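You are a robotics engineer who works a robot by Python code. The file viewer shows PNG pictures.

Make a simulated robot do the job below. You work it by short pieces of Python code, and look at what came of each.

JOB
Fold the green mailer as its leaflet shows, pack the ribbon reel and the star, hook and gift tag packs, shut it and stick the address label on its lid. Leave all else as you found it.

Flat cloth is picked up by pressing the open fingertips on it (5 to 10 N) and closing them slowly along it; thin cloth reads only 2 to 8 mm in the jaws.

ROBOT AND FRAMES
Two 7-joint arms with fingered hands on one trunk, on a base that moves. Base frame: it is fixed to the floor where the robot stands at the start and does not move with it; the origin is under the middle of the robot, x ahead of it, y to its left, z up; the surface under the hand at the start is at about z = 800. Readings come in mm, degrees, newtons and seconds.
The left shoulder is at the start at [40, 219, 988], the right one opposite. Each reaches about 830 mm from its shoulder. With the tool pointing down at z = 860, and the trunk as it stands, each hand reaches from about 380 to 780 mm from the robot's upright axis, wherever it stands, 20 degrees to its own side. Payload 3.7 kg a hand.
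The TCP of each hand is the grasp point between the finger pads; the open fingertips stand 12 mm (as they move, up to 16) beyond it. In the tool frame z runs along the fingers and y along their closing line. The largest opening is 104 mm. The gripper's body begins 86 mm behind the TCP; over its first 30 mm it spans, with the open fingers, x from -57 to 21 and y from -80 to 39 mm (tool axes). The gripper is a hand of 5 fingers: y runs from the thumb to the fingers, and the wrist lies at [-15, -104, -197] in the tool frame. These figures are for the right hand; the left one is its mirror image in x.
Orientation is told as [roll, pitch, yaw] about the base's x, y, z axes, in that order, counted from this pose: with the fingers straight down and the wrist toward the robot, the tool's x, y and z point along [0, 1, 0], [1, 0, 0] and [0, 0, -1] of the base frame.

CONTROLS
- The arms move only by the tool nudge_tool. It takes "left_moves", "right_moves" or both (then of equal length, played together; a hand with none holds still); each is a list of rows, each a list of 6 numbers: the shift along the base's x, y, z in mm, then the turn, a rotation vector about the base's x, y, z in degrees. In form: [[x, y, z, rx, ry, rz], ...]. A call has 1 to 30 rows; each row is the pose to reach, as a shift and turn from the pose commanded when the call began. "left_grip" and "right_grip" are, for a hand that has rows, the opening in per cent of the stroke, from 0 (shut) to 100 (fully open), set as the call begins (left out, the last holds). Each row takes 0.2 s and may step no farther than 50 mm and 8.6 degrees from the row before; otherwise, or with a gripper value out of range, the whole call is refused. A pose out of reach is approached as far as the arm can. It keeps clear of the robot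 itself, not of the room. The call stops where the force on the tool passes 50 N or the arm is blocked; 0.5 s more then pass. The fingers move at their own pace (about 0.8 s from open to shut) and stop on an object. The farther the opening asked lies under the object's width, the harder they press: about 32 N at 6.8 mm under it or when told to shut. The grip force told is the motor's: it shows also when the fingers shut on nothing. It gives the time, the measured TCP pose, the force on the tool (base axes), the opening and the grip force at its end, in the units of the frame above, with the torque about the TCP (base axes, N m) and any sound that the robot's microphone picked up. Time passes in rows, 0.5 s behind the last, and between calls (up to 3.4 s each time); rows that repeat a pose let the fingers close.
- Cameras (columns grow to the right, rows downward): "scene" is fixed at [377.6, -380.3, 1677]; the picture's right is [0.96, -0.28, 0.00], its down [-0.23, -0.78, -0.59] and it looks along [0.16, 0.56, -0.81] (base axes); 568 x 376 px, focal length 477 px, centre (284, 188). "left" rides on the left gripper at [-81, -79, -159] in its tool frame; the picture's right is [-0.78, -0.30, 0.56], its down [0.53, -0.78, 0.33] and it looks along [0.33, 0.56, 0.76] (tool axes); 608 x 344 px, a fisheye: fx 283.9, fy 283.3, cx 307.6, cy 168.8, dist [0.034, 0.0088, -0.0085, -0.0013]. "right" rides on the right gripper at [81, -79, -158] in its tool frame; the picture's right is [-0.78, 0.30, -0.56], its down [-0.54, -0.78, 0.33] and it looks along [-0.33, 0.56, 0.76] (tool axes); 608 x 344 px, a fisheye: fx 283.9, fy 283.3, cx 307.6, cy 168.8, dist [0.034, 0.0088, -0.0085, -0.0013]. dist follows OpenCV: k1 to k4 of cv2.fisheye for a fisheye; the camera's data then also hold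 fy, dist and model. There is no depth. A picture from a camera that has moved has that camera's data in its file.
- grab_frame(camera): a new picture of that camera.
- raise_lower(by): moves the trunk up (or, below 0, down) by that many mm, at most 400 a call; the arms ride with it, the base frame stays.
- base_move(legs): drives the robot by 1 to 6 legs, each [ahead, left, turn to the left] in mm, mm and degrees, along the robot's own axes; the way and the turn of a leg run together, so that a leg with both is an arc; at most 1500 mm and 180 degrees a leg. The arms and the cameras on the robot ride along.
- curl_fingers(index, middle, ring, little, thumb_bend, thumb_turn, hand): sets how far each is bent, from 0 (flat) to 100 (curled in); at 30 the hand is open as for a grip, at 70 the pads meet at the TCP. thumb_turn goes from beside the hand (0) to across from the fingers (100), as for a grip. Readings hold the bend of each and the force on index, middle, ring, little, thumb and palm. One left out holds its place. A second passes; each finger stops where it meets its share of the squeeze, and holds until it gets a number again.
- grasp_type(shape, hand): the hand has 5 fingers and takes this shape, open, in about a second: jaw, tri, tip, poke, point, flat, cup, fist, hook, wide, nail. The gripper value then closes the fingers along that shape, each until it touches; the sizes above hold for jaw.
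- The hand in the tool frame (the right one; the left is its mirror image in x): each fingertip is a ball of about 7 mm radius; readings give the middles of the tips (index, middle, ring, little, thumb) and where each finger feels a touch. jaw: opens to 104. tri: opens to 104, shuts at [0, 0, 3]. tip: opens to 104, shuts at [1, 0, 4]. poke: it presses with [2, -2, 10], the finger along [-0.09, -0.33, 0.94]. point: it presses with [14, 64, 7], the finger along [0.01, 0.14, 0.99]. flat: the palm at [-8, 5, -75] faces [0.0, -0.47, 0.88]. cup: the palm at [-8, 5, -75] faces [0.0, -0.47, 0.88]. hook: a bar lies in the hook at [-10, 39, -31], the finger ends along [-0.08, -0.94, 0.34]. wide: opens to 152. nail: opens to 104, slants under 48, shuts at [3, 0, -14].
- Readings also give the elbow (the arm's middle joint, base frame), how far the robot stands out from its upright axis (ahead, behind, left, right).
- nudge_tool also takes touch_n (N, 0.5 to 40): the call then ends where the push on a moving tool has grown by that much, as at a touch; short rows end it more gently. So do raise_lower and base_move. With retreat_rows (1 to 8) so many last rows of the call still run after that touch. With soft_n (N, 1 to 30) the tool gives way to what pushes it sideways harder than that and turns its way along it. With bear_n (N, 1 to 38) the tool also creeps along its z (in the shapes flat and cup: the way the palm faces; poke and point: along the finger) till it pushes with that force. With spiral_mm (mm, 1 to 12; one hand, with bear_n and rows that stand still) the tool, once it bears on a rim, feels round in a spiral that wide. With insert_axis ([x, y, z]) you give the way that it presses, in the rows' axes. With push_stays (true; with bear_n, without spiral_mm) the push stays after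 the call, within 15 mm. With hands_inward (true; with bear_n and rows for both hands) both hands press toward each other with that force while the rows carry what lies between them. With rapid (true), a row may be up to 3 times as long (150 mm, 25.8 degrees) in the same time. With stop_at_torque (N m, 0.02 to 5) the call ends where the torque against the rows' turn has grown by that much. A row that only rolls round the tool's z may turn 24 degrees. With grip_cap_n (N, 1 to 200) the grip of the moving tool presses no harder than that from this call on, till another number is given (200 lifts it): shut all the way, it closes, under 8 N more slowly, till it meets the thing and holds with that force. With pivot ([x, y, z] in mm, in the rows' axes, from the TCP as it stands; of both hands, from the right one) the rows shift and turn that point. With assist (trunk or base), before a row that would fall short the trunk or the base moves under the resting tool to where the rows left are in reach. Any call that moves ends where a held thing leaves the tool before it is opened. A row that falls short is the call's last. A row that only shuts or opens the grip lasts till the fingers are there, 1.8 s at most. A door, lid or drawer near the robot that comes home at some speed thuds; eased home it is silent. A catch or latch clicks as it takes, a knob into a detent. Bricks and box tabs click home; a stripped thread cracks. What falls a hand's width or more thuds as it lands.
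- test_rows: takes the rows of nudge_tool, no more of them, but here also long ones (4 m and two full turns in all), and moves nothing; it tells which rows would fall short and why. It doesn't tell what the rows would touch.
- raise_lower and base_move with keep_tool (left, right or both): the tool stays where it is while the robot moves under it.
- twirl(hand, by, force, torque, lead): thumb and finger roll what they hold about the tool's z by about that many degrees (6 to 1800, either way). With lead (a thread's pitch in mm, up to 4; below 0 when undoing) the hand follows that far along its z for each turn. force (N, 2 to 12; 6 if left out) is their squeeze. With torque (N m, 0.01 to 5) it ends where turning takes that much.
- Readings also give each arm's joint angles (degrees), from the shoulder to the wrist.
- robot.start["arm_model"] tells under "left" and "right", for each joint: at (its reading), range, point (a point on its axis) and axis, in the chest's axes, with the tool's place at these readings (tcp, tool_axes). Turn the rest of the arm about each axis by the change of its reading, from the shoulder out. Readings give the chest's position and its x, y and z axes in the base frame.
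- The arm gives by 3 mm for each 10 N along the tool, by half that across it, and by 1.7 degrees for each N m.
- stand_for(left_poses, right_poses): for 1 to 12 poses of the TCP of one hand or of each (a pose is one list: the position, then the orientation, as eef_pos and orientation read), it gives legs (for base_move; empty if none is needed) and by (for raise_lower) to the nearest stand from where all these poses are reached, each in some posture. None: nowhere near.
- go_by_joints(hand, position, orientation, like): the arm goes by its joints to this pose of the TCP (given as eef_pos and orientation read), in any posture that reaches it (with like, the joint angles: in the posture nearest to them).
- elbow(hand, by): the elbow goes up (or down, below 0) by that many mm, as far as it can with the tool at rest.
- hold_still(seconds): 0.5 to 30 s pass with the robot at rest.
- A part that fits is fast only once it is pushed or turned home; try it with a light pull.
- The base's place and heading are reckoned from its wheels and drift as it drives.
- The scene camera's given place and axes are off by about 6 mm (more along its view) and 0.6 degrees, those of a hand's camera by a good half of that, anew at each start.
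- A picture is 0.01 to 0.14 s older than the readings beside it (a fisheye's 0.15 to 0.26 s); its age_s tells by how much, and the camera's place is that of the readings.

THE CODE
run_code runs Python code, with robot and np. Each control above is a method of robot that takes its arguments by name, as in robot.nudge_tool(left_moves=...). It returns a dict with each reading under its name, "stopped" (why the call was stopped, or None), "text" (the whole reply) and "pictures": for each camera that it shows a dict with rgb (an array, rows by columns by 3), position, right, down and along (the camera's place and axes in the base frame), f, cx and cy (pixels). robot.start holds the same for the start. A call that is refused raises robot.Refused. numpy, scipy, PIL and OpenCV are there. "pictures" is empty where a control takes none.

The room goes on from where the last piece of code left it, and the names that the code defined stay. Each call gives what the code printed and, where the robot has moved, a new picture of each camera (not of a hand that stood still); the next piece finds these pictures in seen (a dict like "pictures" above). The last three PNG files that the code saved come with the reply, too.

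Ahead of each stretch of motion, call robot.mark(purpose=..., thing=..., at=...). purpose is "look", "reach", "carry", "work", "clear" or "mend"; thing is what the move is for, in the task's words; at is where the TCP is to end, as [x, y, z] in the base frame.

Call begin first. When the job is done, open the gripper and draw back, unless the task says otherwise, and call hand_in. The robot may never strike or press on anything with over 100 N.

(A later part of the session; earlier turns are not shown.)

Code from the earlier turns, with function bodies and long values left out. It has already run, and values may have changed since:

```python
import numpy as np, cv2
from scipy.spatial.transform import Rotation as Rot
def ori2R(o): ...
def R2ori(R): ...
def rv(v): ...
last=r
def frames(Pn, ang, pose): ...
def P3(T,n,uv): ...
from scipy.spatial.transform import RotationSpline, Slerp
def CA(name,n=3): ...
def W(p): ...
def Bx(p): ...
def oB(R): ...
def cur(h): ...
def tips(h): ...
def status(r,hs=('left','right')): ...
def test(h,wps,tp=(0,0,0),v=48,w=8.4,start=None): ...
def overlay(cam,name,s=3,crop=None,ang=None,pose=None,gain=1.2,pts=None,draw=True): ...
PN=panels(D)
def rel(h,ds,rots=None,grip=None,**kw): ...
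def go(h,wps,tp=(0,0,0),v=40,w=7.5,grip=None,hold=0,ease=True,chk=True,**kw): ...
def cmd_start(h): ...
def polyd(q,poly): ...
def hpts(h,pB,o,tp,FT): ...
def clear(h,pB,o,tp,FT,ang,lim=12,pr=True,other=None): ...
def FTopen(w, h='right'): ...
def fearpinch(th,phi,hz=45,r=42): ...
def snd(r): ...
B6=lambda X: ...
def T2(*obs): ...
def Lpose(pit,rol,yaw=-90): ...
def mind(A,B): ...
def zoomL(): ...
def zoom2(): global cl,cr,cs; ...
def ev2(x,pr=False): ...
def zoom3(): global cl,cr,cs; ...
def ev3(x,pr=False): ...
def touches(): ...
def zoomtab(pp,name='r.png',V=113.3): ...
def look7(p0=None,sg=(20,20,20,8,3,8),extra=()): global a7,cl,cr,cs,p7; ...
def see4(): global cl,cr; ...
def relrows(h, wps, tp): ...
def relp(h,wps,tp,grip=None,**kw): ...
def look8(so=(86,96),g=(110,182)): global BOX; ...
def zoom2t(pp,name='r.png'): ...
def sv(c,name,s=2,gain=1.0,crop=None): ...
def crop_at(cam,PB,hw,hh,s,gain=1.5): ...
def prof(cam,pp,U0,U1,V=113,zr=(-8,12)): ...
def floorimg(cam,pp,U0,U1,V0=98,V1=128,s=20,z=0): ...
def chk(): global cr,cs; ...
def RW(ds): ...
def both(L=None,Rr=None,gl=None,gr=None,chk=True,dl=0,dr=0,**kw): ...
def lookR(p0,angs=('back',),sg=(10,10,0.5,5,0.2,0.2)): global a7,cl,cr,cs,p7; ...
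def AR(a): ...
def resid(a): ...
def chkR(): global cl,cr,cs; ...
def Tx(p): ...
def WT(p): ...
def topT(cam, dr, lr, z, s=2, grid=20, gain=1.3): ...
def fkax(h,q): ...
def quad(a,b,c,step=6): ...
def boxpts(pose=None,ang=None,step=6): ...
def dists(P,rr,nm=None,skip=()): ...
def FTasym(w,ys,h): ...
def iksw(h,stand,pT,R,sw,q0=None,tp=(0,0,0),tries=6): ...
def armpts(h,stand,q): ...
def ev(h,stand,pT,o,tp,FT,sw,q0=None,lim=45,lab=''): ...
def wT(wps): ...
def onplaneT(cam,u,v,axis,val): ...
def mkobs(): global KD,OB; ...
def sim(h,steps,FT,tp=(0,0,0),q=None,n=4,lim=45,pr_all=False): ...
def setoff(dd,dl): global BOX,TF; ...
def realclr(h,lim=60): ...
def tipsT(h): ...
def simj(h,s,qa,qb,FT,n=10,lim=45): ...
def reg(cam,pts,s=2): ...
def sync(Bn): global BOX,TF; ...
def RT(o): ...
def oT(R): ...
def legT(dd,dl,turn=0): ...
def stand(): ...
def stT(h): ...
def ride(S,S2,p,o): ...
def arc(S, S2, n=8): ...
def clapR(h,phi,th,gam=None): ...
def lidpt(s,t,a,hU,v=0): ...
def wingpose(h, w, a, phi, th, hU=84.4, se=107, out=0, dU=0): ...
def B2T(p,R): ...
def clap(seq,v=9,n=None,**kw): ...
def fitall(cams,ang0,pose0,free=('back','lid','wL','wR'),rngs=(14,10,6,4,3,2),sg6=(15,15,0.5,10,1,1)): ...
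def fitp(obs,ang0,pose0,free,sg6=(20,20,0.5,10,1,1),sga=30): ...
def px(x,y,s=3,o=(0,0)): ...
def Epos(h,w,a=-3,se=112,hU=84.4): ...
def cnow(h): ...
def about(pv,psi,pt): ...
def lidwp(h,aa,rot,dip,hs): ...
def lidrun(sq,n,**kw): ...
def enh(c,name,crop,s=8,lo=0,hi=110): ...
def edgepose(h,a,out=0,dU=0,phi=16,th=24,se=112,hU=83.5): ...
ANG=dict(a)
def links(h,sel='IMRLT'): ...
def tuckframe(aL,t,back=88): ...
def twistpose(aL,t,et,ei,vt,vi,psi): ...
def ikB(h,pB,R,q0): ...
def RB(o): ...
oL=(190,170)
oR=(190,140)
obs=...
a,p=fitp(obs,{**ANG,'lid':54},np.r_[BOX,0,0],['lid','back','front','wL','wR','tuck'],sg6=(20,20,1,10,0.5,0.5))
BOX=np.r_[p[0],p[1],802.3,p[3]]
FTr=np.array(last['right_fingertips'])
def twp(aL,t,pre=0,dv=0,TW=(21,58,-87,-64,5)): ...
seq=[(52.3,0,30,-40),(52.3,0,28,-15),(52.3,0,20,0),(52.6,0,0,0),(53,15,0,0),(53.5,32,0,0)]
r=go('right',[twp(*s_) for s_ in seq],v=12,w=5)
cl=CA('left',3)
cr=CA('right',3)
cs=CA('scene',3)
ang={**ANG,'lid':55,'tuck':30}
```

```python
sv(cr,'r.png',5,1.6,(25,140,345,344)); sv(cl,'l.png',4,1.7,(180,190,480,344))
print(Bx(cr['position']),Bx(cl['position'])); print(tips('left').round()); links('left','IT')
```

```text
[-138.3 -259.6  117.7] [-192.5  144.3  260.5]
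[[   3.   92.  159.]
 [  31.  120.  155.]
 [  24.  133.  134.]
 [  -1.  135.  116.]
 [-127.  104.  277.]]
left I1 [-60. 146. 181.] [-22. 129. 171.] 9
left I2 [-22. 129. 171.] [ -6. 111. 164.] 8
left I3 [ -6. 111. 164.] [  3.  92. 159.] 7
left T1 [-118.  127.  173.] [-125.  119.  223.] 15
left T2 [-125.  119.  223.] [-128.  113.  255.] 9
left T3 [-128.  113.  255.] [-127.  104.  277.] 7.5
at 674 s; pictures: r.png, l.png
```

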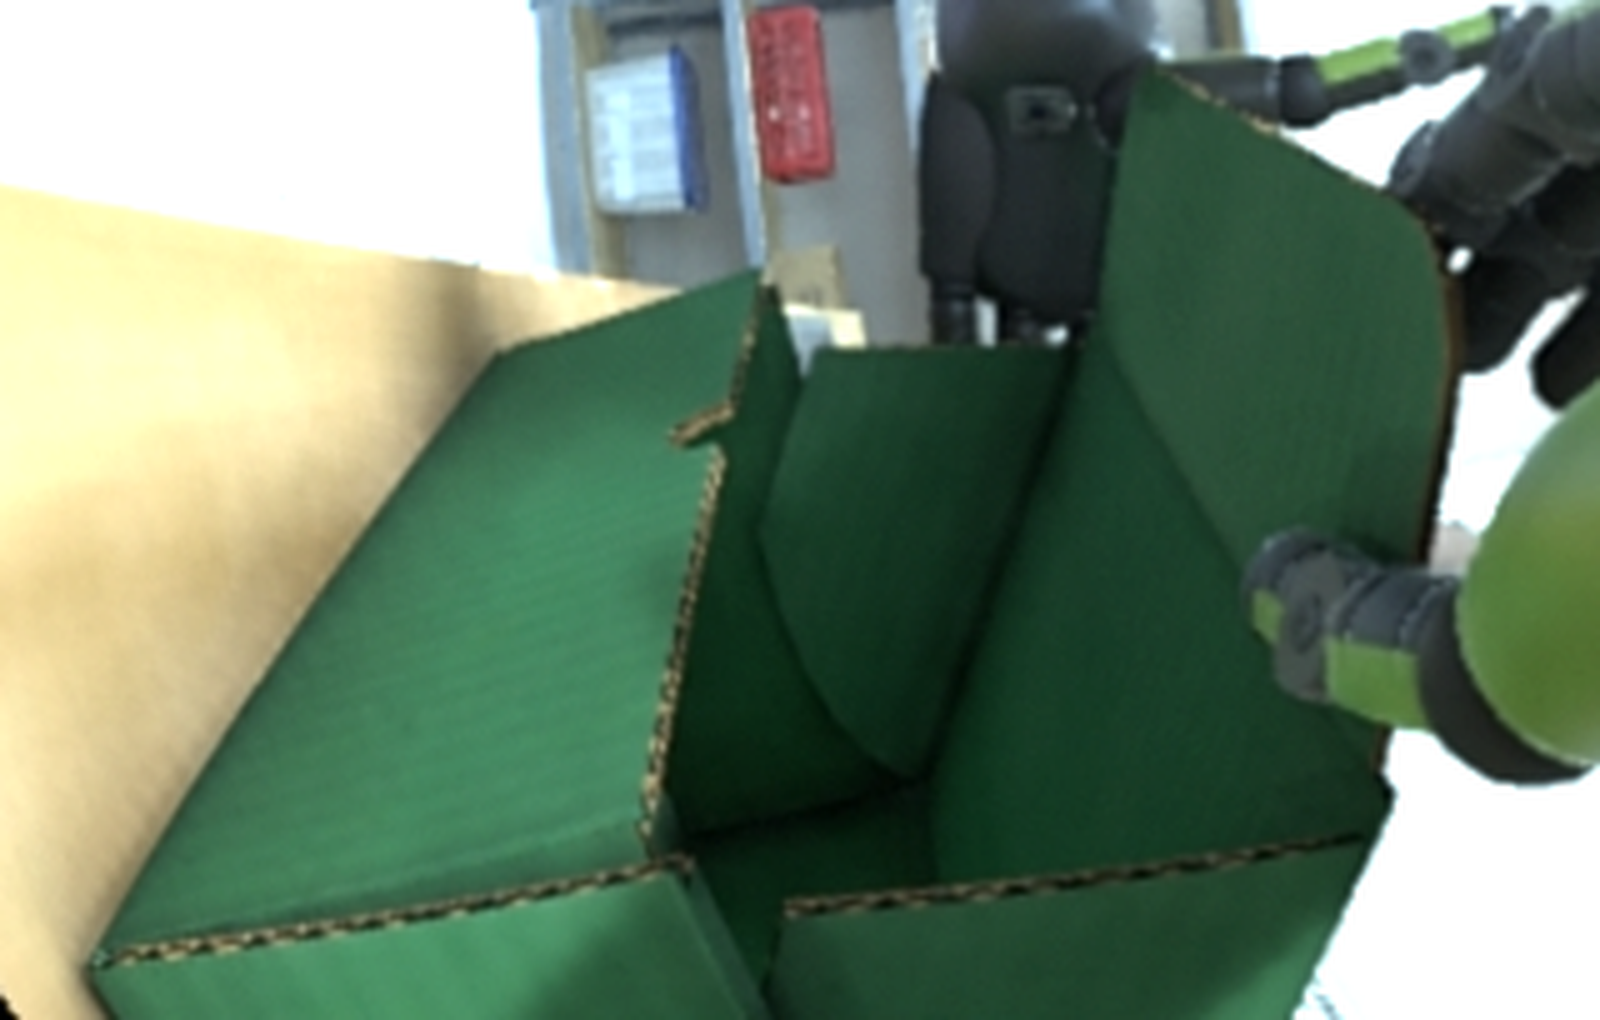

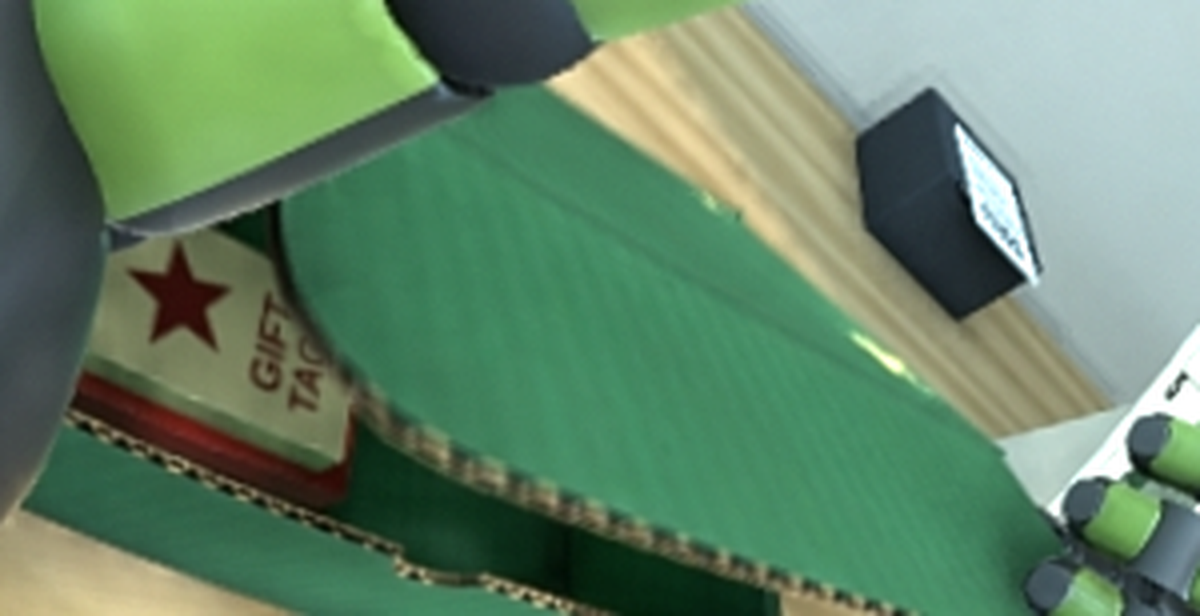

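```python
oR=(25,140); oL=(180,190); oS=(70,0)
obs=[(cr,'base',(-80,-122),px(90,968,5,oR)),(cr,'base',(-80,121),px(497,354,5,oR)),(cr,'soR',(-77.8,-197.5),px(690,860,5,oR)),(cr,'front',(-154.6,117),px(762,270,5,oR)),
(cr,'wR',(276.8,-177.6),px(785,908,5,oR)),(cr,'wR',(299.8,-109.8),px(1360,842,5,oR)),(cr,'wL',(276.8,177.6),px(820,350,5,oR)),(cr,'wL',(299.8,109.8),px(1075,348,5,oR)),
(cr,'wL',(156.8,109.8),px(922,772,5,oR)),(cr,'tuck',(376,92),px(1145,70,5,oR)),(cr,'tuck',(376,-92),px(1420,222,5,oR)),
(cl,'front',(-154.6,12),px(398,550,4,oL)),(cl,'front',(-154.6,-12),px(485,578,4,oL)),(cl,'lid',(306.8,-109.8),px(1003,458,4,oL))]
a,p=fitp(obs,{**ANG,'lid':60,'tuck':12},np.r_[BOX,0,0],['lid','back','front','tuck'],sg6=(30,30,20,15,15,5))
overlay(cr,'r.png',4,(25,140,345,344),ang=a,pose=p,gain=1.5); overlay(cl,'l.png',3,(180,170,500,344),ang=a,pose=p,gain=1.5)
T=frames(PN,a,p)
for n in('base','lid','tuck'): print(n,Bx(P3(T,n,PN[n][3])).round().tolist())
```

```text
dpose [14.4  5.6  7.3] 5.74 tilt [-5.5 -1.3] {'lid': 58.3, 'back': 90.3, 'front': 84.8, 'tuck': 11.4} res [ 0.5 -0.7 -0.2 -1.  -1.6  1.8  0.1 -0.1 -0.1 -1.   0.5 -2.1 -2.7  0.8  0.6 -0.7  2.4  3.8 -1.6 -0.1  0.5  0.8  0.8 -0.   0.4  0.  -1.6 -0.7]
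base [[-51.0, -122.0, 3.0], [-75.0, 118.0, -3.0], [79.0, 134.0, 12.0], [103.0, -107.0, 18.0]]
lid [[94.0, -95.0, 94.0], [-42.0, -107.0, 160.0], [-64.0, 112.0, 155.0], [73.0, 124.0, 89.0]]
tuck [[-42.0, -102.0, 160.0], [-92.0, -107.0, 173.0], [-106.0, -102.0, 176.0], [-113.0, -89.0, 177.0], [-130.0, 81.0, 174.0], [-125.0, 95.0, 172.0], [-113.0, 102.0, 168.0], [-63.0, 107.0, 155.0]]
at 674 s; pictures: r.png, l.png
```

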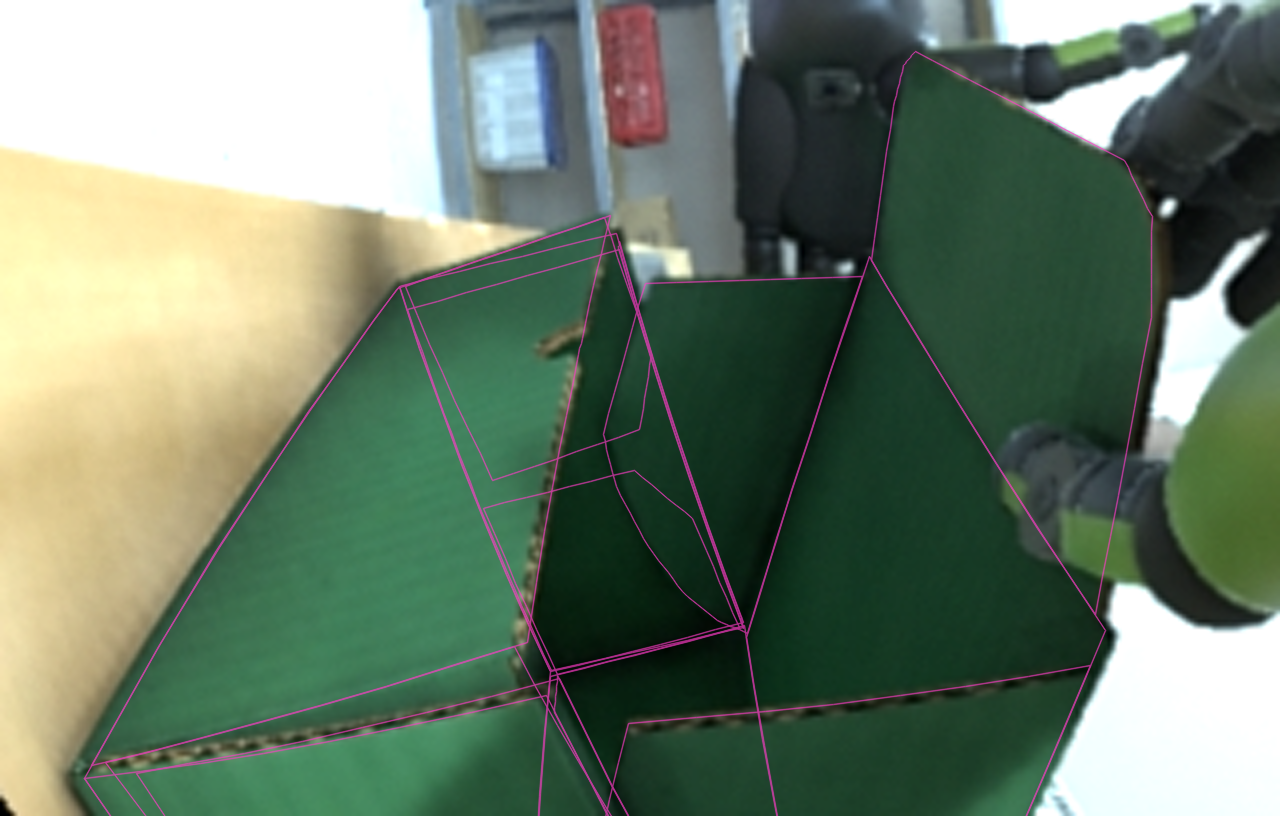

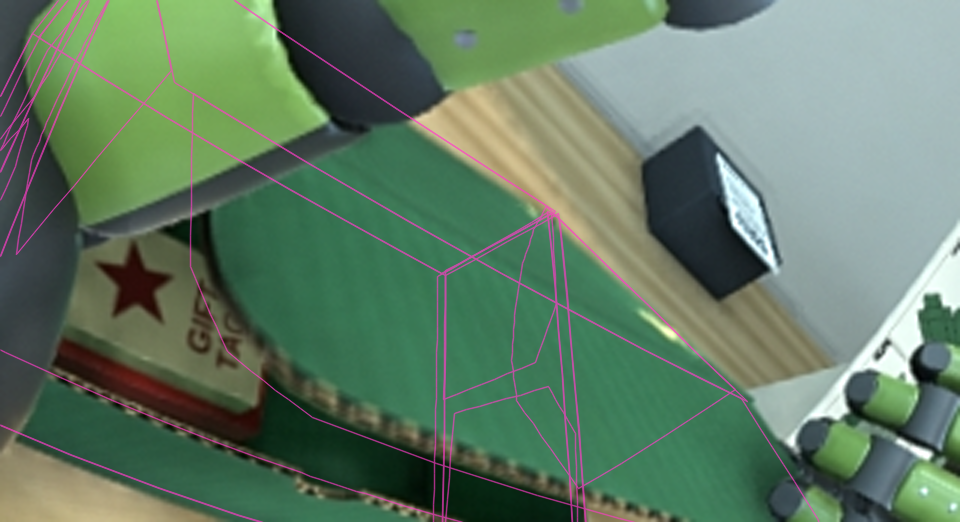

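```python
ptilt=p.copy(); atilt=dict(a)
def clr6(h,pB,R,FT,ang,pose,lim=15,other=None):
    P,r_,nm=hpts(h,pB,R,(0,0,0),FT); T=frames(PN,ang,pose); Pw=W(P); out={}
    for n,v in PN.items():
        L=(Pw-T[n][1])@T[n][0]; d=np.hypot(polyd(L[:,:2],v[3]),np.maximum(abs(L[:,2]+1.5)-1.5,0))-r_; i=np.argmin(d)
        if d[i]<lim and n[:2] not in('ef','eb'): out[n]=(round(float(d[i])),nm[i],L[i,:2].round().astype(int).tolist())
    if other is not None:
        P2,r2,n2=other; d=np.linalg.norm(P[:,None]-P2,axis=2)-r_[:,None]-r2; i,j=np.unravel_index(np.argmin(d),d.shape)
        if d[i,j]<50: out['hand']=(round(float(d[i,j])),nm[i],n2[j])
    return out
def hnow(h):
    p_,R_=cur(h); return hpts(h,Bx(p_),ori2R(oB(R_)),(0,0,0),np.array(last[h+'_fingertips']))
pL,RL=cur('left'); pL=Bx(pL); RL=ori2R(oB(RL)); FTl=np.array(last['left_fingertips'])
Hp=Bx(P3(frames(PN,atilt,ptilt),'lid',[(154.8+22,22)])[0]); print('press pt',Hp)
Rg=ori2R([0,-8,-4]); sl=Slerp([0,1],Rot.from_matrix([RL,Rg])); FTc=FTopen(6,'left')
print('turn',np.degrees(Rot.from_matrix(Rg@RL.T).magnitude()))
pg=Hp+np.array([0.44,0,0.9])*30-Rg@FTc[1]
path=[(pL+[0,12,35],RL,FTl),(pL+[0,18,85],sl(0.08).as_matrix(),FTl),(pL+[25,10,110],sl(0.3).as_matrix(),FTc),(pL+[70,-15,85],sl(0.65).as_matrix(),FTc),(pg+[3,2,35],sl(0.95).as_matrix(),FTc),(pg,Rg,FTc)]
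q=np.array(last['left_joint angles']); oth=hnow('right')
for pB,R,FT in path:
    q,e,pts,ds=ikB('left',pB,R,q); print(pB.round(),R2ori(R).round(),q.round(),'e%.0f'%e,'wr',pts[5].round(),'elb',pts[3].round(),clr6('left',pB,R,FT,atilt,ptilt,20,oth),{k:v for k,v in ds.items() if v[0]<40})
test('left',[(x[0],x[1]) for x in path])
```

```text
press pt [ 61.6  34.5 100.5]
turn 85.95196692306024
[-45.  77. 196.] [-83.  -2.  31.] [ -8.  41. -25. 133. -31. -37. 145.] e0 wr [-236.  192.  202.] elb [-413.  421.  151.] {} {}
[-45.  83. 246.] [-77.  -4.  29.] [  3.  51. -27. 142. -13. -50. 137.] e0 wr [-233.  202.  269.] elb [-363.  454.  193.] {} {}
[-20.  75. 271.] [-59.  -9.  22.] [ 28.  55. -34. 140.  14. -64. 115.] e0 wr [-195.  194.  342.] elb [-286.  452.  236.] {} {}
[ 25.  50. 246.] [-29. -12.   9.] [ 52.  43. -47. 125.  29. -82.  85.] e0 wr [-126.  137.  385.] elb [-203.  391.  259.] {} {}
[ 66.  26. 166.] [-4. -9. -2.] [ 60.  31. -61. 105.  26. -86.  67.] e0 wr [-66.  61. 343.] elb [-164.  326.  265.] {} {}
[ 63.  24. 131.] [ 0. -8. -4.] [ 58.  30. -64. 102.  23. -85.  66.] e0 wr [-66.  48. 312.] elb [-167.  318.  255.] {'lid': (8, 'T3', [196, 13]), 'hand': (33, 'cam', 'L3')} {}
every row is in reach
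left fingertips at the last pose, as now bent (base frame): [[482.0, 513.0, 939.0], [510.0, 536.0, 954.0], [497.0, 555.0, 965.0], [468.0, 560.0, 975.0], [441.0, 360.0, 1015.0]]
at 674 s; pictures: scene
```

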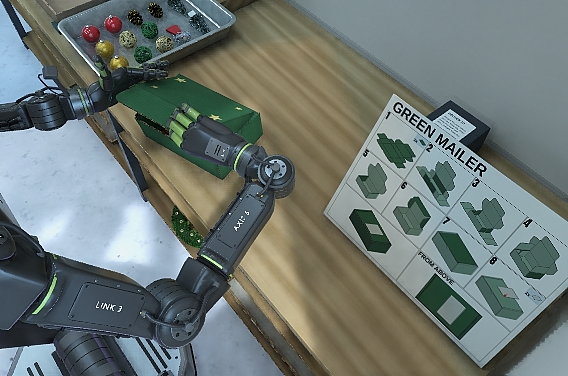

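```python
Hp=Bx(P3(frames(PN,atilt,ptilt),'lid',[(154.8+26,15)])[0]); nl=np.array([0.44,0.04,0.9])
Rg=ori2R([0,-5,0]); sl=Slerp([0,1],Rot.from_matrix([RL,Rg]))
pg=Hp+nl*(10.5+8)-Rg@FTc[4]
robot.mark(purpose='mend',thing='mailer (hold it down at the hinge)',at=W(pg).round().tolist())
r=go('left',[(pL+[2,12,35],RL),(pL+[14,16,80],sl(0.1).as_matrix())],v=30)
r=go('left',[(pL+[35,8,100],sl(0.32).as_matrix()),(pL+[80,-18,80],sl(0.68).as_matrix()),(pg+[5,2,35],sl(0.96).as_matrix()),(pg,Rg)],v=30,grip=4)
print(tips('left').round()); touches()
cl=CA('left',3); cr=CA('right',3); cs=CA('scene',3)
overlay(cr,'r.png',2,None,ang=atilt,pose=ptilt,gain=1.3); overlay(cl,'l.png',2,None,ang=atilt,pose=ptilt,gain=1.3); sv(cs,'s.png',4,1.3,(70,0,300,200))
```

```text
t 675.3 stopped: None | chest z 1199.4 base [-28.9, 145.8, 25.1]
  left tcpB [-30.2  80.6 238.2] oB [-74.5  -4.2  28.6] FB [ 0.1 -0.4 -0.4] w 162.5 ff [0.0, 0.0, 0.0, 0.0, 0.1, 0.1] q [  7  51 -29 140 -10 -50 134] elb [-351.  451.  196.]
  >> right_touch [[9.1, 21.3, 5.1], None, None, None, [-8.0, -24.6, -5.1]]
  >> left joints allow a turn about the tool's z of [330.0, -100.0]
t 678.5 stopped: None | chest z 1199.0 base [-28.9, 145.9, 25.1]
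  left tcpB [ 77.4  26.1 125.6] oB [-0.5 -4.9 -0.3] FB [2.  0.2 0.8] w 3.7 ff [0.1, 0.0, 0.0, 0.0, 0.4, 0.0] q [ 62  28 -66  97  27 -85  69] elb [-158.  312.  268.]
  >> right_touch [[10.2, 20.1, 6.2], None, None, None, [-4.4, -25.0, -4.7]]
  >> left joints allow a turn about the tool's z of [140.0, -120.0]
[[ 88.  20. 123.]
 [ 88.  37. 122.]
 [ 88.  53. 127.]
 [ 88.  69. 139.]
 [ 68.  26. 122.]]
right touch [[-98.9, -63.5, 177.8], None, None, None, [-62.4, -94.1, 167.6]]
at 678 s; pictures: scene, left, r.png, l.png, s.png
```

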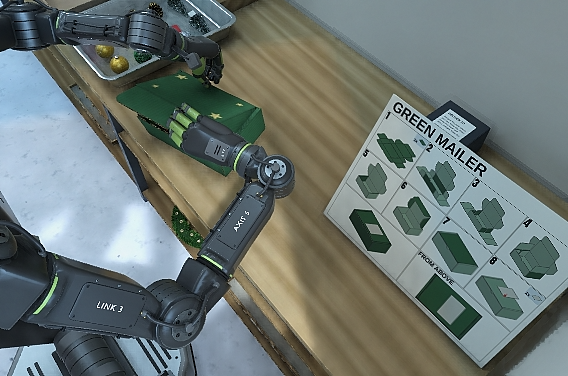

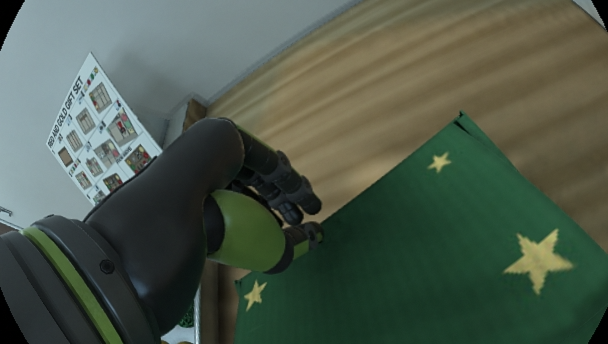

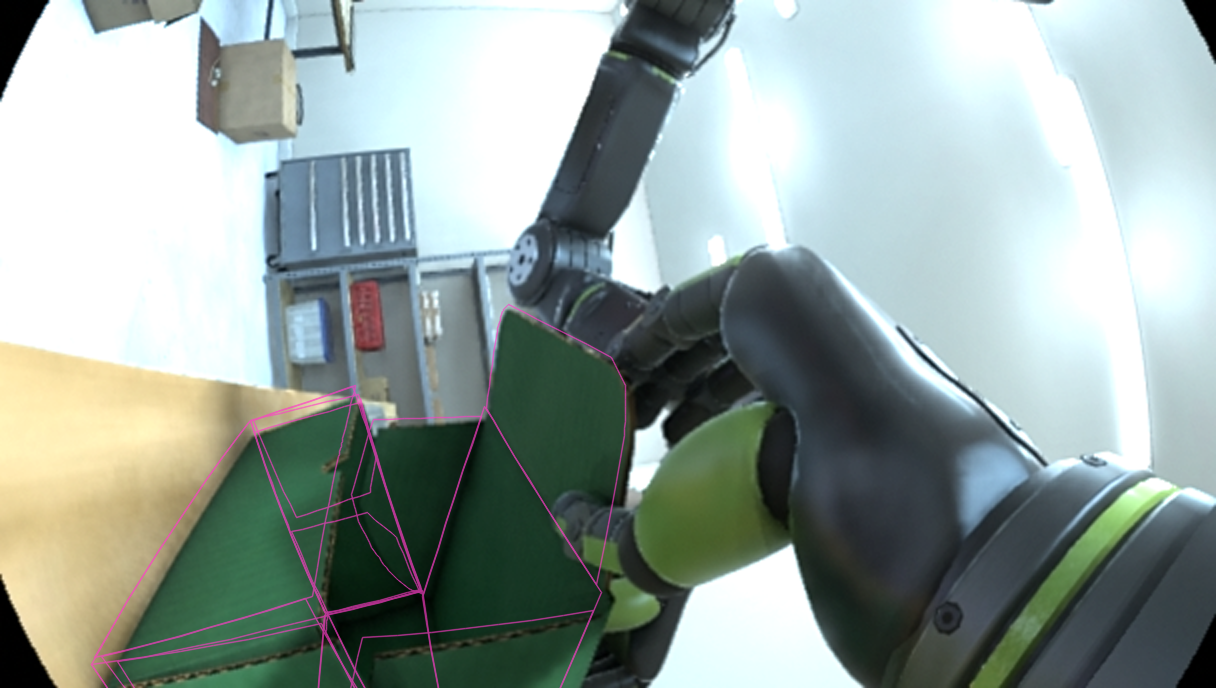

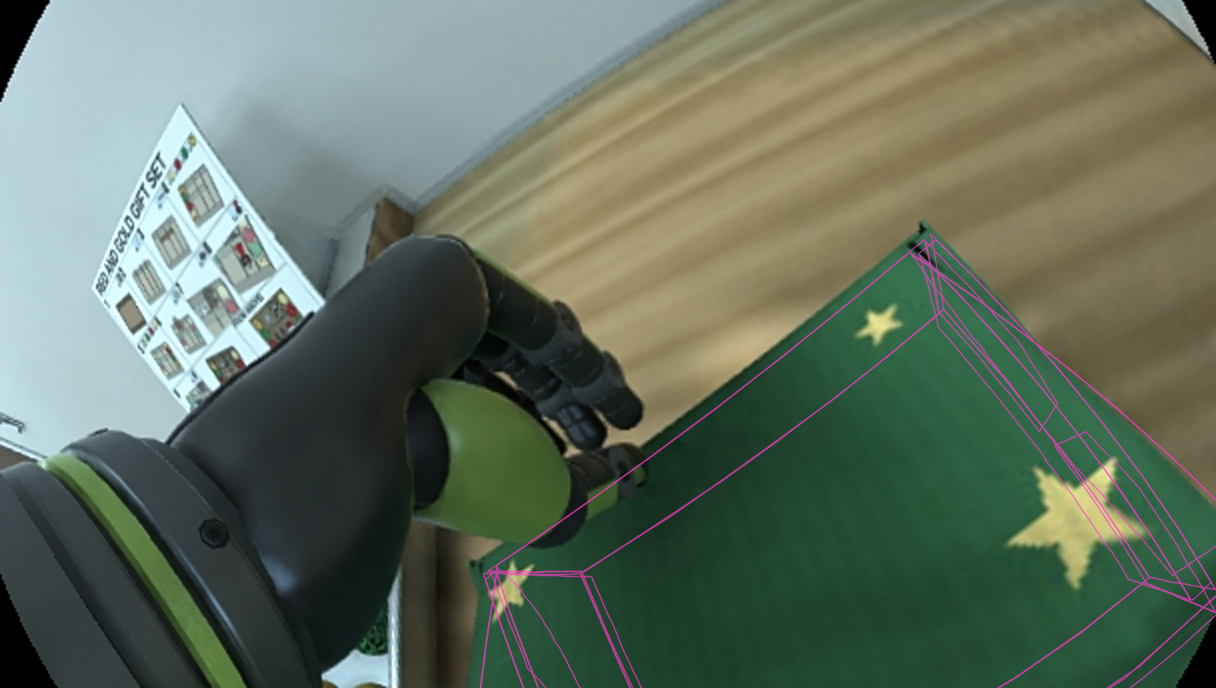

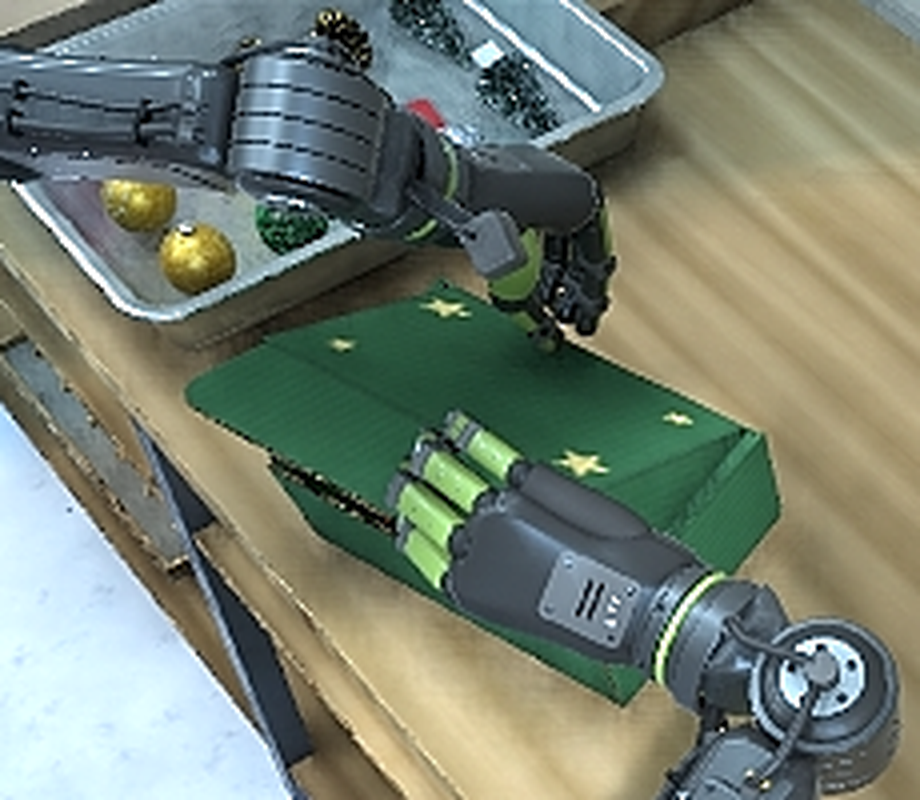

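```python
d=np.array([-0.45,-0.04,-0.89])
ds=[d*s for s in (2,5,8,11,13.5,15.5,17,18.5,20,21,22,23,24,25,26,27,28,29,30)]
robot.mark(purpose='mend',thing='mailer (hold it down at the hinge)',at=W(Bx(cur('left')[0])+d*23).round().tolist())
r=rel('left',ds,touch_n=4.5); touches(); status(last); snd(r)
cl=CA('left',3); cr=CA('right',3); cs=CA('scene',3)
sv(cr,'r.png',5,1.6,(25,140,345,344)); sv(cl,'l.png',2,1.5); sv(cs,'s.png',4,1.3,(70,0,300,200))
```

```text
t 681.8 stopped: stopped in row 14 (left hand): the force on the tool changed by as much as was asked; the commanded pose now lies on the row's line, as far along as the tool got | chest z 1198.9 base [-28.9, 145.8, 25.1]
  left tcpB [ 68.8  25.1 106.7] oB [-0.4 -4.7 -0.3] FB [1.6 1.4 2.9] w 6.1 ff [0.0, 0.1, 0.0, 0.0, 3.6, 0.0] q [ 60  29 -68  98  25 -84  71] elb [-157.  312.  259.]
  >> left_touch [None, None, None, None, [-2.6, -14.3, 12.0]]
  >> right_touch [[9.4, 21.3, 4.7], None, None, None, [-5.9, -23.4, -2.7]]
  >> left joints allow a turn about the tool's z of [150.0, -120.0]
  >> stopped in row 14 (left hand) the force on the tool changed by as much as was asked; the commanded pose now lies on the row's line, as far along as the tool got
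left touch [None, None, None, None, [55.5, 22.5, 93.6]]
right touch [[-100.5, -65.2, 177.9], None, None, None, [-62.9, -92.4, 166.4]]
t 681.8 stopped: stopped in row 14 (left hand): the force on the tool changed by as much as was asked; the commanded pose now lies on the row's line, as far along as the tool got | chest z 1198.9 base [-28.9, 145.8, 25.1]
  left tcpB [ 68.8  25.1 106.7] oB [-0.4 -4.7 -0.3] FB [1.6 1.4 2.9] w 6.1 ff [0.0, 0.1, 0.0, 0.0, 3.6, 0.0] q [ 60  29 -68  98  25 -84  71] elb [-157.  312.  259.]
  right tcpB [-81.7 -79.2 174.4] oB [-68.8 -34.6 145.7] FB [-2.5 -0.9 -1.8] w 30.8 ff [8.4, 0.1, 0.1, 0.0, 10.0, 0.0] q [ 29  18 -20  80 -59  89  52] elb [-361. -326.  141.]
  >> left_touch [None, None, None, None, [-2.6, -14.3, 12.0]]
  >> right_touch [[9.4, 21.3, 4.7], None, None, None, [-5.9, -23.4, -2.7]]
  >> left joints allow a turn about the tool's z of [150.0, -120.0]
  >> stopped in row 14 (left hand) the force on the tool changed by as much as was asked; the commanded pose now lies on the row's line, as far along as the tool got
SOUND: [] []
at 682 s; pictures: scene, left, r.png, l.png, s.png
```

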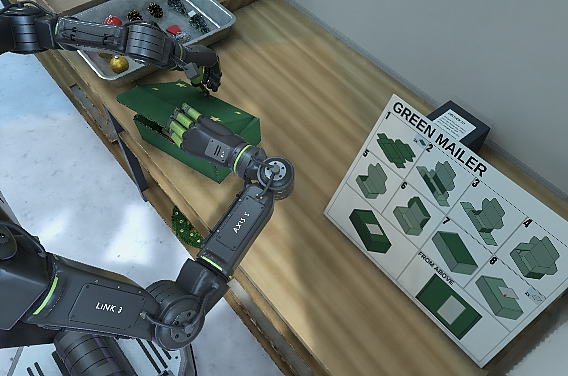

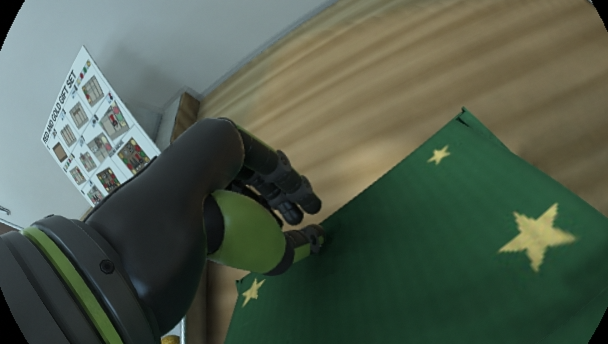

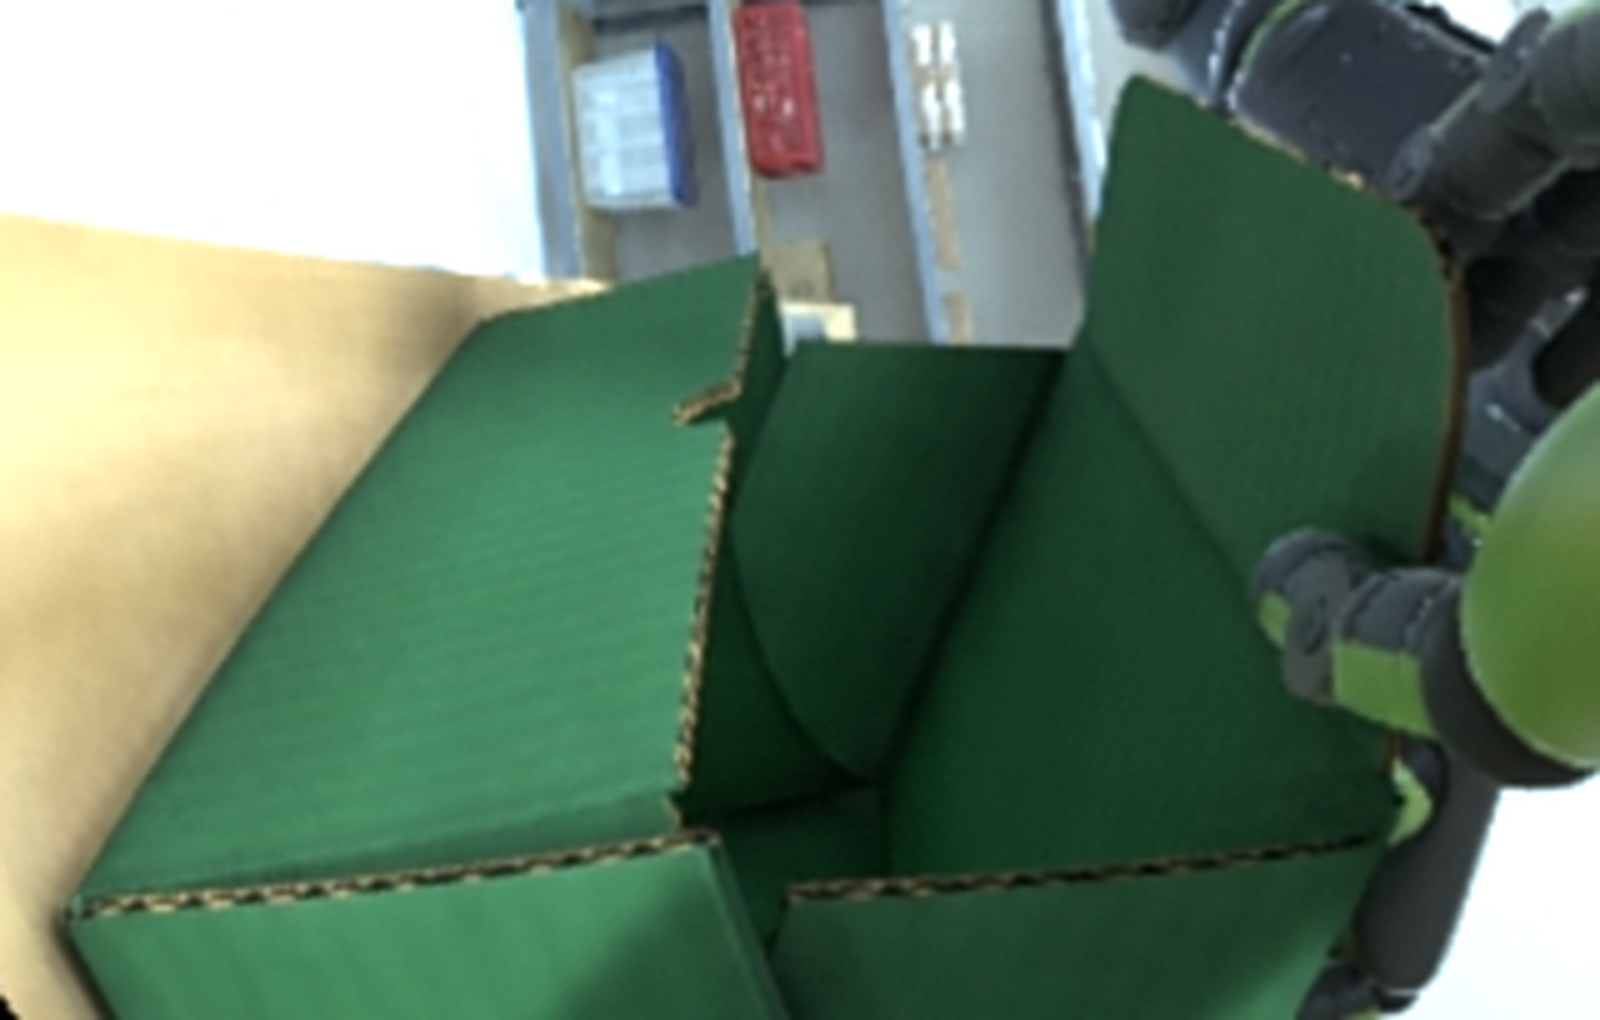

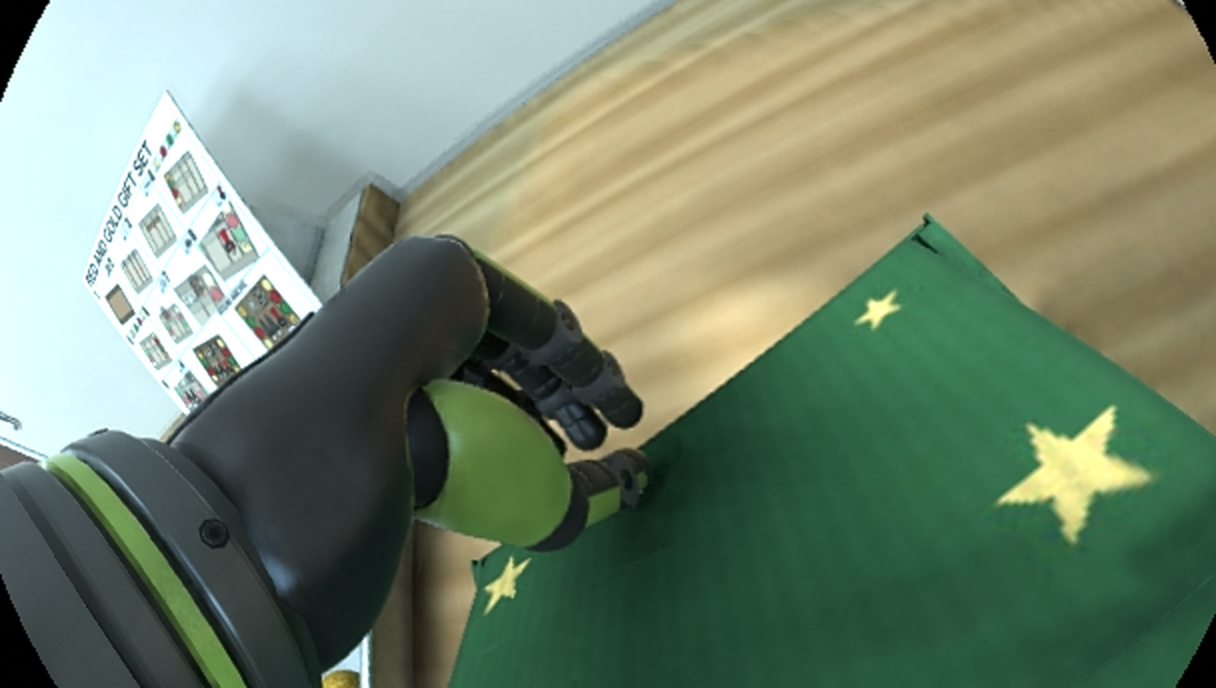

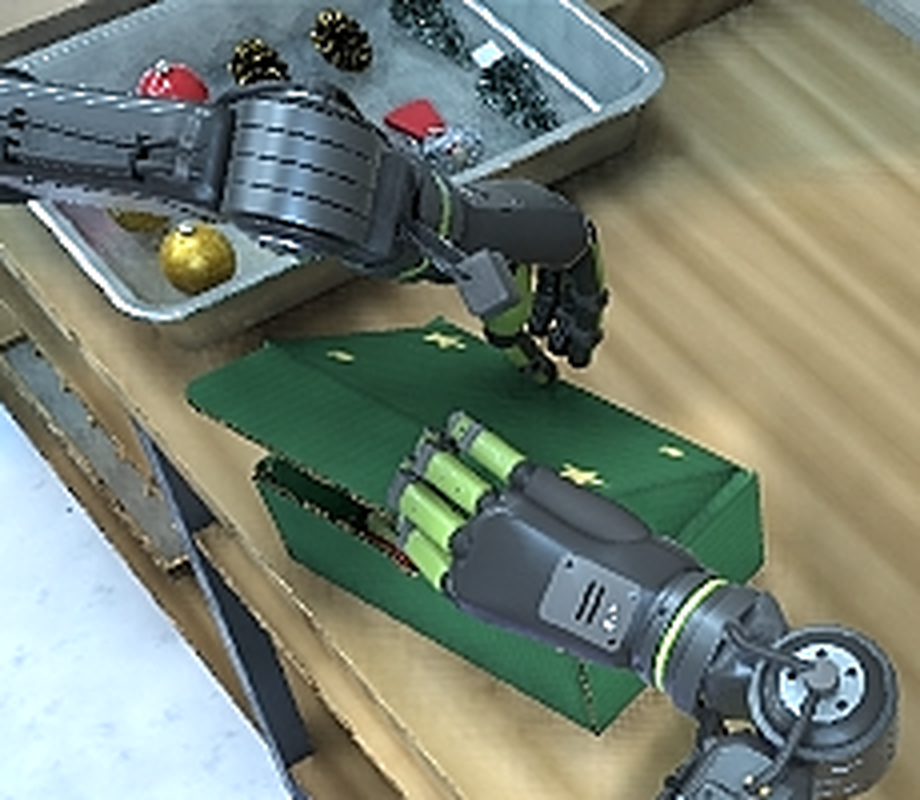

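```python
obs=[(cr,'base',(-80,-122),px(66,915,5,oR)),(cr,'base',(-80,121),px(480,325,5,oR)),(cr,'soR',(-77.8,-197.5),px(715,838,5,oR)),(cr,'front',(-154.6,117),px(758,255,5,oR)),
(cr,'wR',(276.8,-177.6),px(790,892,5,oR)),(cr,'wR',(299.8,-109.8),px(1372,846,5,oR)),(cr,'wL',(276.8,177.6),px(800,343,5,oR)),(cr,'wL',(299.8,109.8),px(1065,350,5,oR)),
(cr,'wL',(156.8,109.8),px(878,778,5,oR)),(cr,'tuck',(376,92),px(1135,75,5,oR)),(cr,'tuck',(376,-92),px(1425,228,5,oR)),
(cl,'soR',(80,-198),px(928,214,2)),(cl,'soL',(80,198),px(473,563,2))]
a,p=fitp(obs,{**ANG,'lid':58,'tuck':18},np.r_[BOX,0,0],['lid','back','front','tuck'],sg6=(30,30,20,15,15,5))
overlay(cr,'r.png',4,(25,140,345,344),ang=a,pose=p,gain=1.5)
T=frames(PN,a,p)
for n in('base','lid','tuck'): print(n,Bx(P3(T,n,PN[n][3])).round().tolist())
for k in (0,4):
    P_=W(tips('right')[k]); print(k,((P_-T['tuck'][1])@T['tuck'][0]).round(1)-[306.8,0,0])
print(((W(tips('left')[4])-T['lid'][1])@T['lid'][0]).round(1)-[154.8,0,0])
```

```text
dpose [0.5 1.5 3.8] 5.59 tilt [ 0.2 -2. ] {'lid': 59.7, 'back': 89.6, 'front': 86.3, 'tuck': 16.5} res [-0.7 -2.5 -0.2 -4.1 -0.6  0.3  0.6 -0.2 -0.1 -0.3  0.5 -0.4 -1.9 -0.7 -0.2 -0.3  1.5  2.6 -2.6 -0.6  0.6  1.6 -3.2 -2.   0.1 -1.9]
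base [[-65.0, -126.0, 8.0], [-89.0, 114.0, -0.0], [66.0, 129.0, -1.0], [90.0, -111.0, 8.0]]
lid [[89.0, -97.0, 84.0], [-41.0, -107.0, 162.0], [-62.0, 111.0, 155.0], [68.0, 121.0, 77.0]]
tuck [[-41.0, -103.0, 162.0], [-91.0, -107.0, 175.0], [-105.0, -103.0, 178.0], [-112.0, -89.0, 179.0], [-129.0, 80.0, 173.0], [-124.0, 95.0, 171.0], [-111.0, 102.0, 167.0], [-62.0, 106.0, 155.0]]
0 [ 57.5 -62.6  -6.8]
4 [ 20.5 -87.1   7.2]
[27.8 14.9 -9.8]
at 682 s; pictures: r.png
```

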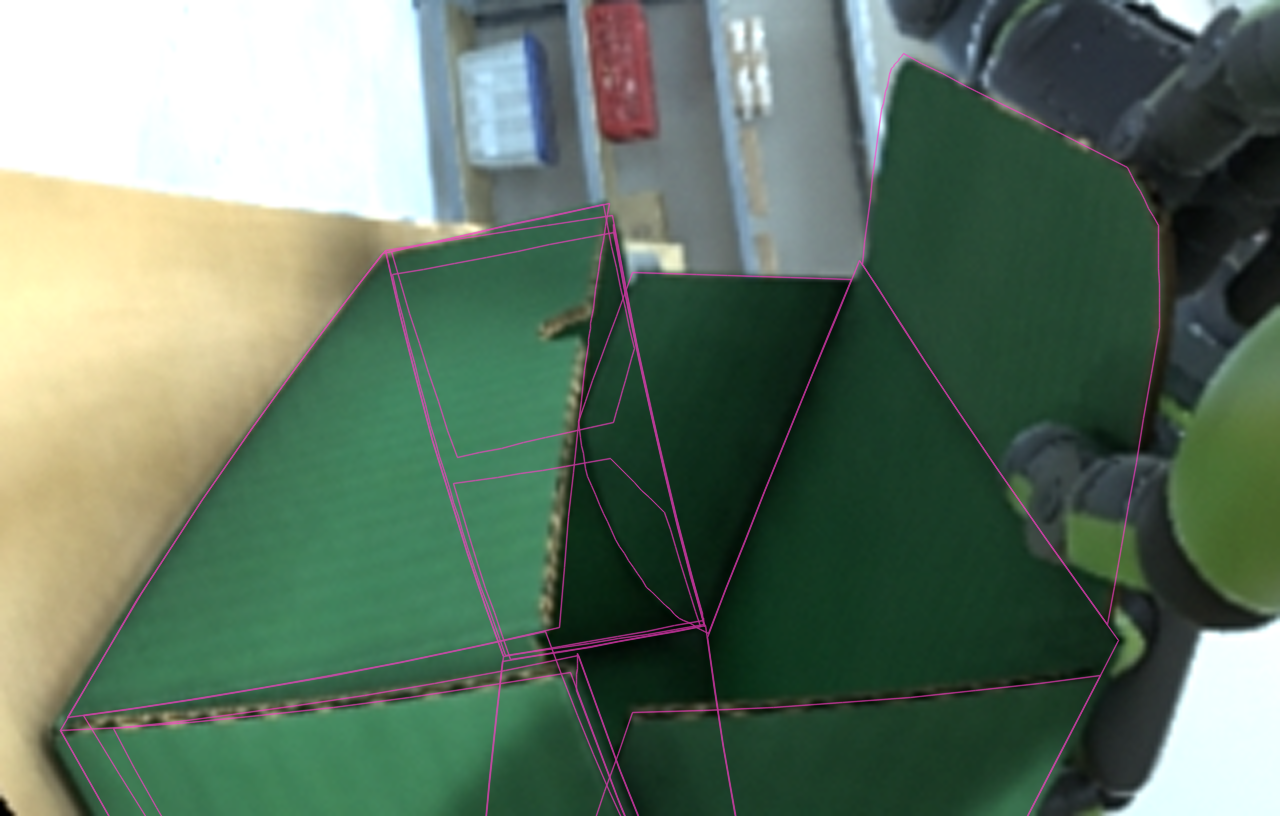

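```python
def twrows(C,u,th0,th1,n,shift=(0,0,0)):
    p_,R_=cmd_start('right'); p_=Bx(p_); out=[]
    for k in range(1,n+1):
        f=k/n; th=th0+(th1-th0)*f; Q=rv(-u*th); out.append(np.r_[C+Q@(p_-C)-p_+np.array(shift)*f,-u*th])
    return RW(out)
Cc=np.array([-41,-107,162.]); uu=np.array([-21,218,-5.]); uu/=np.linalg.norm(uu)
rowsR=twrows(Cc,uu,0,28,9); rowsL=RW([d*min(2.0,0.7*k) for k in range(1,10)])
robot.mark(purpose='work',thing='mailer tuck flap',at=(cur('right')[0]+rowsR[-1,:3]).round().tolist())
r=both(rowsL,rowsR); touches(); snd(r)
cl=CA('left',3); cr=CA('right',3); cs=CA('scene',3)
sv(cr,'r.png',4,1.6,(0,130,345,344)); sv(cl,'l.png',2,1.5); sv(cs,'s.png',4,1.3,(70,0,300,200))
```

```text
t 684.0 stopped: None | chest z 1198.9 base [-28.9, 145.8, 25.1]
  left tcpB [ 68.   25.1 106.6] oB [-0.6 -4.8 -0.5] FB [2.2 0.4 3.4] w 6.0 ff [0.1, 0.0, 0.1, 0.0, 4.0, 0.1] q [ 60  29 -68  98  25 -84  71] elb [-163.  313.  258.]
  right tcpB [-83.5 -80.2 155.4] oB [-86.7 -11.6 153.2] FB [-1.4 -1.5 -1.3] w 30.7 ff [7.9, 0.0, 0.0, 0.0, 8.7, 0.0] q [ 27  16 -19  78 -62  95  21] elb [-370. -320.  133.]
  >> left_touch [None, None, None, None, [-4.9, -15.4, 11.7]]
  >> right_touch [[10.4, 21.0, 4.6], None, None, None, [-6.3, -23.7, -5.0]]
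  >> left joints allow a turn about the tool's z of [150.0, -120.0]
  >> right joints allow a turn about the tool's z of [350.0, -310.0]
left touch [None, None, None, None, [53.6, 20.2, 93.7]]
right touch [[-102.0, -66.4, 149.2], None, None, None, [-63.7, -95.4, 157.1]]
SOUND: [] []
at 684 s; pictures: scene, right, r.png, l.png, s.png
```

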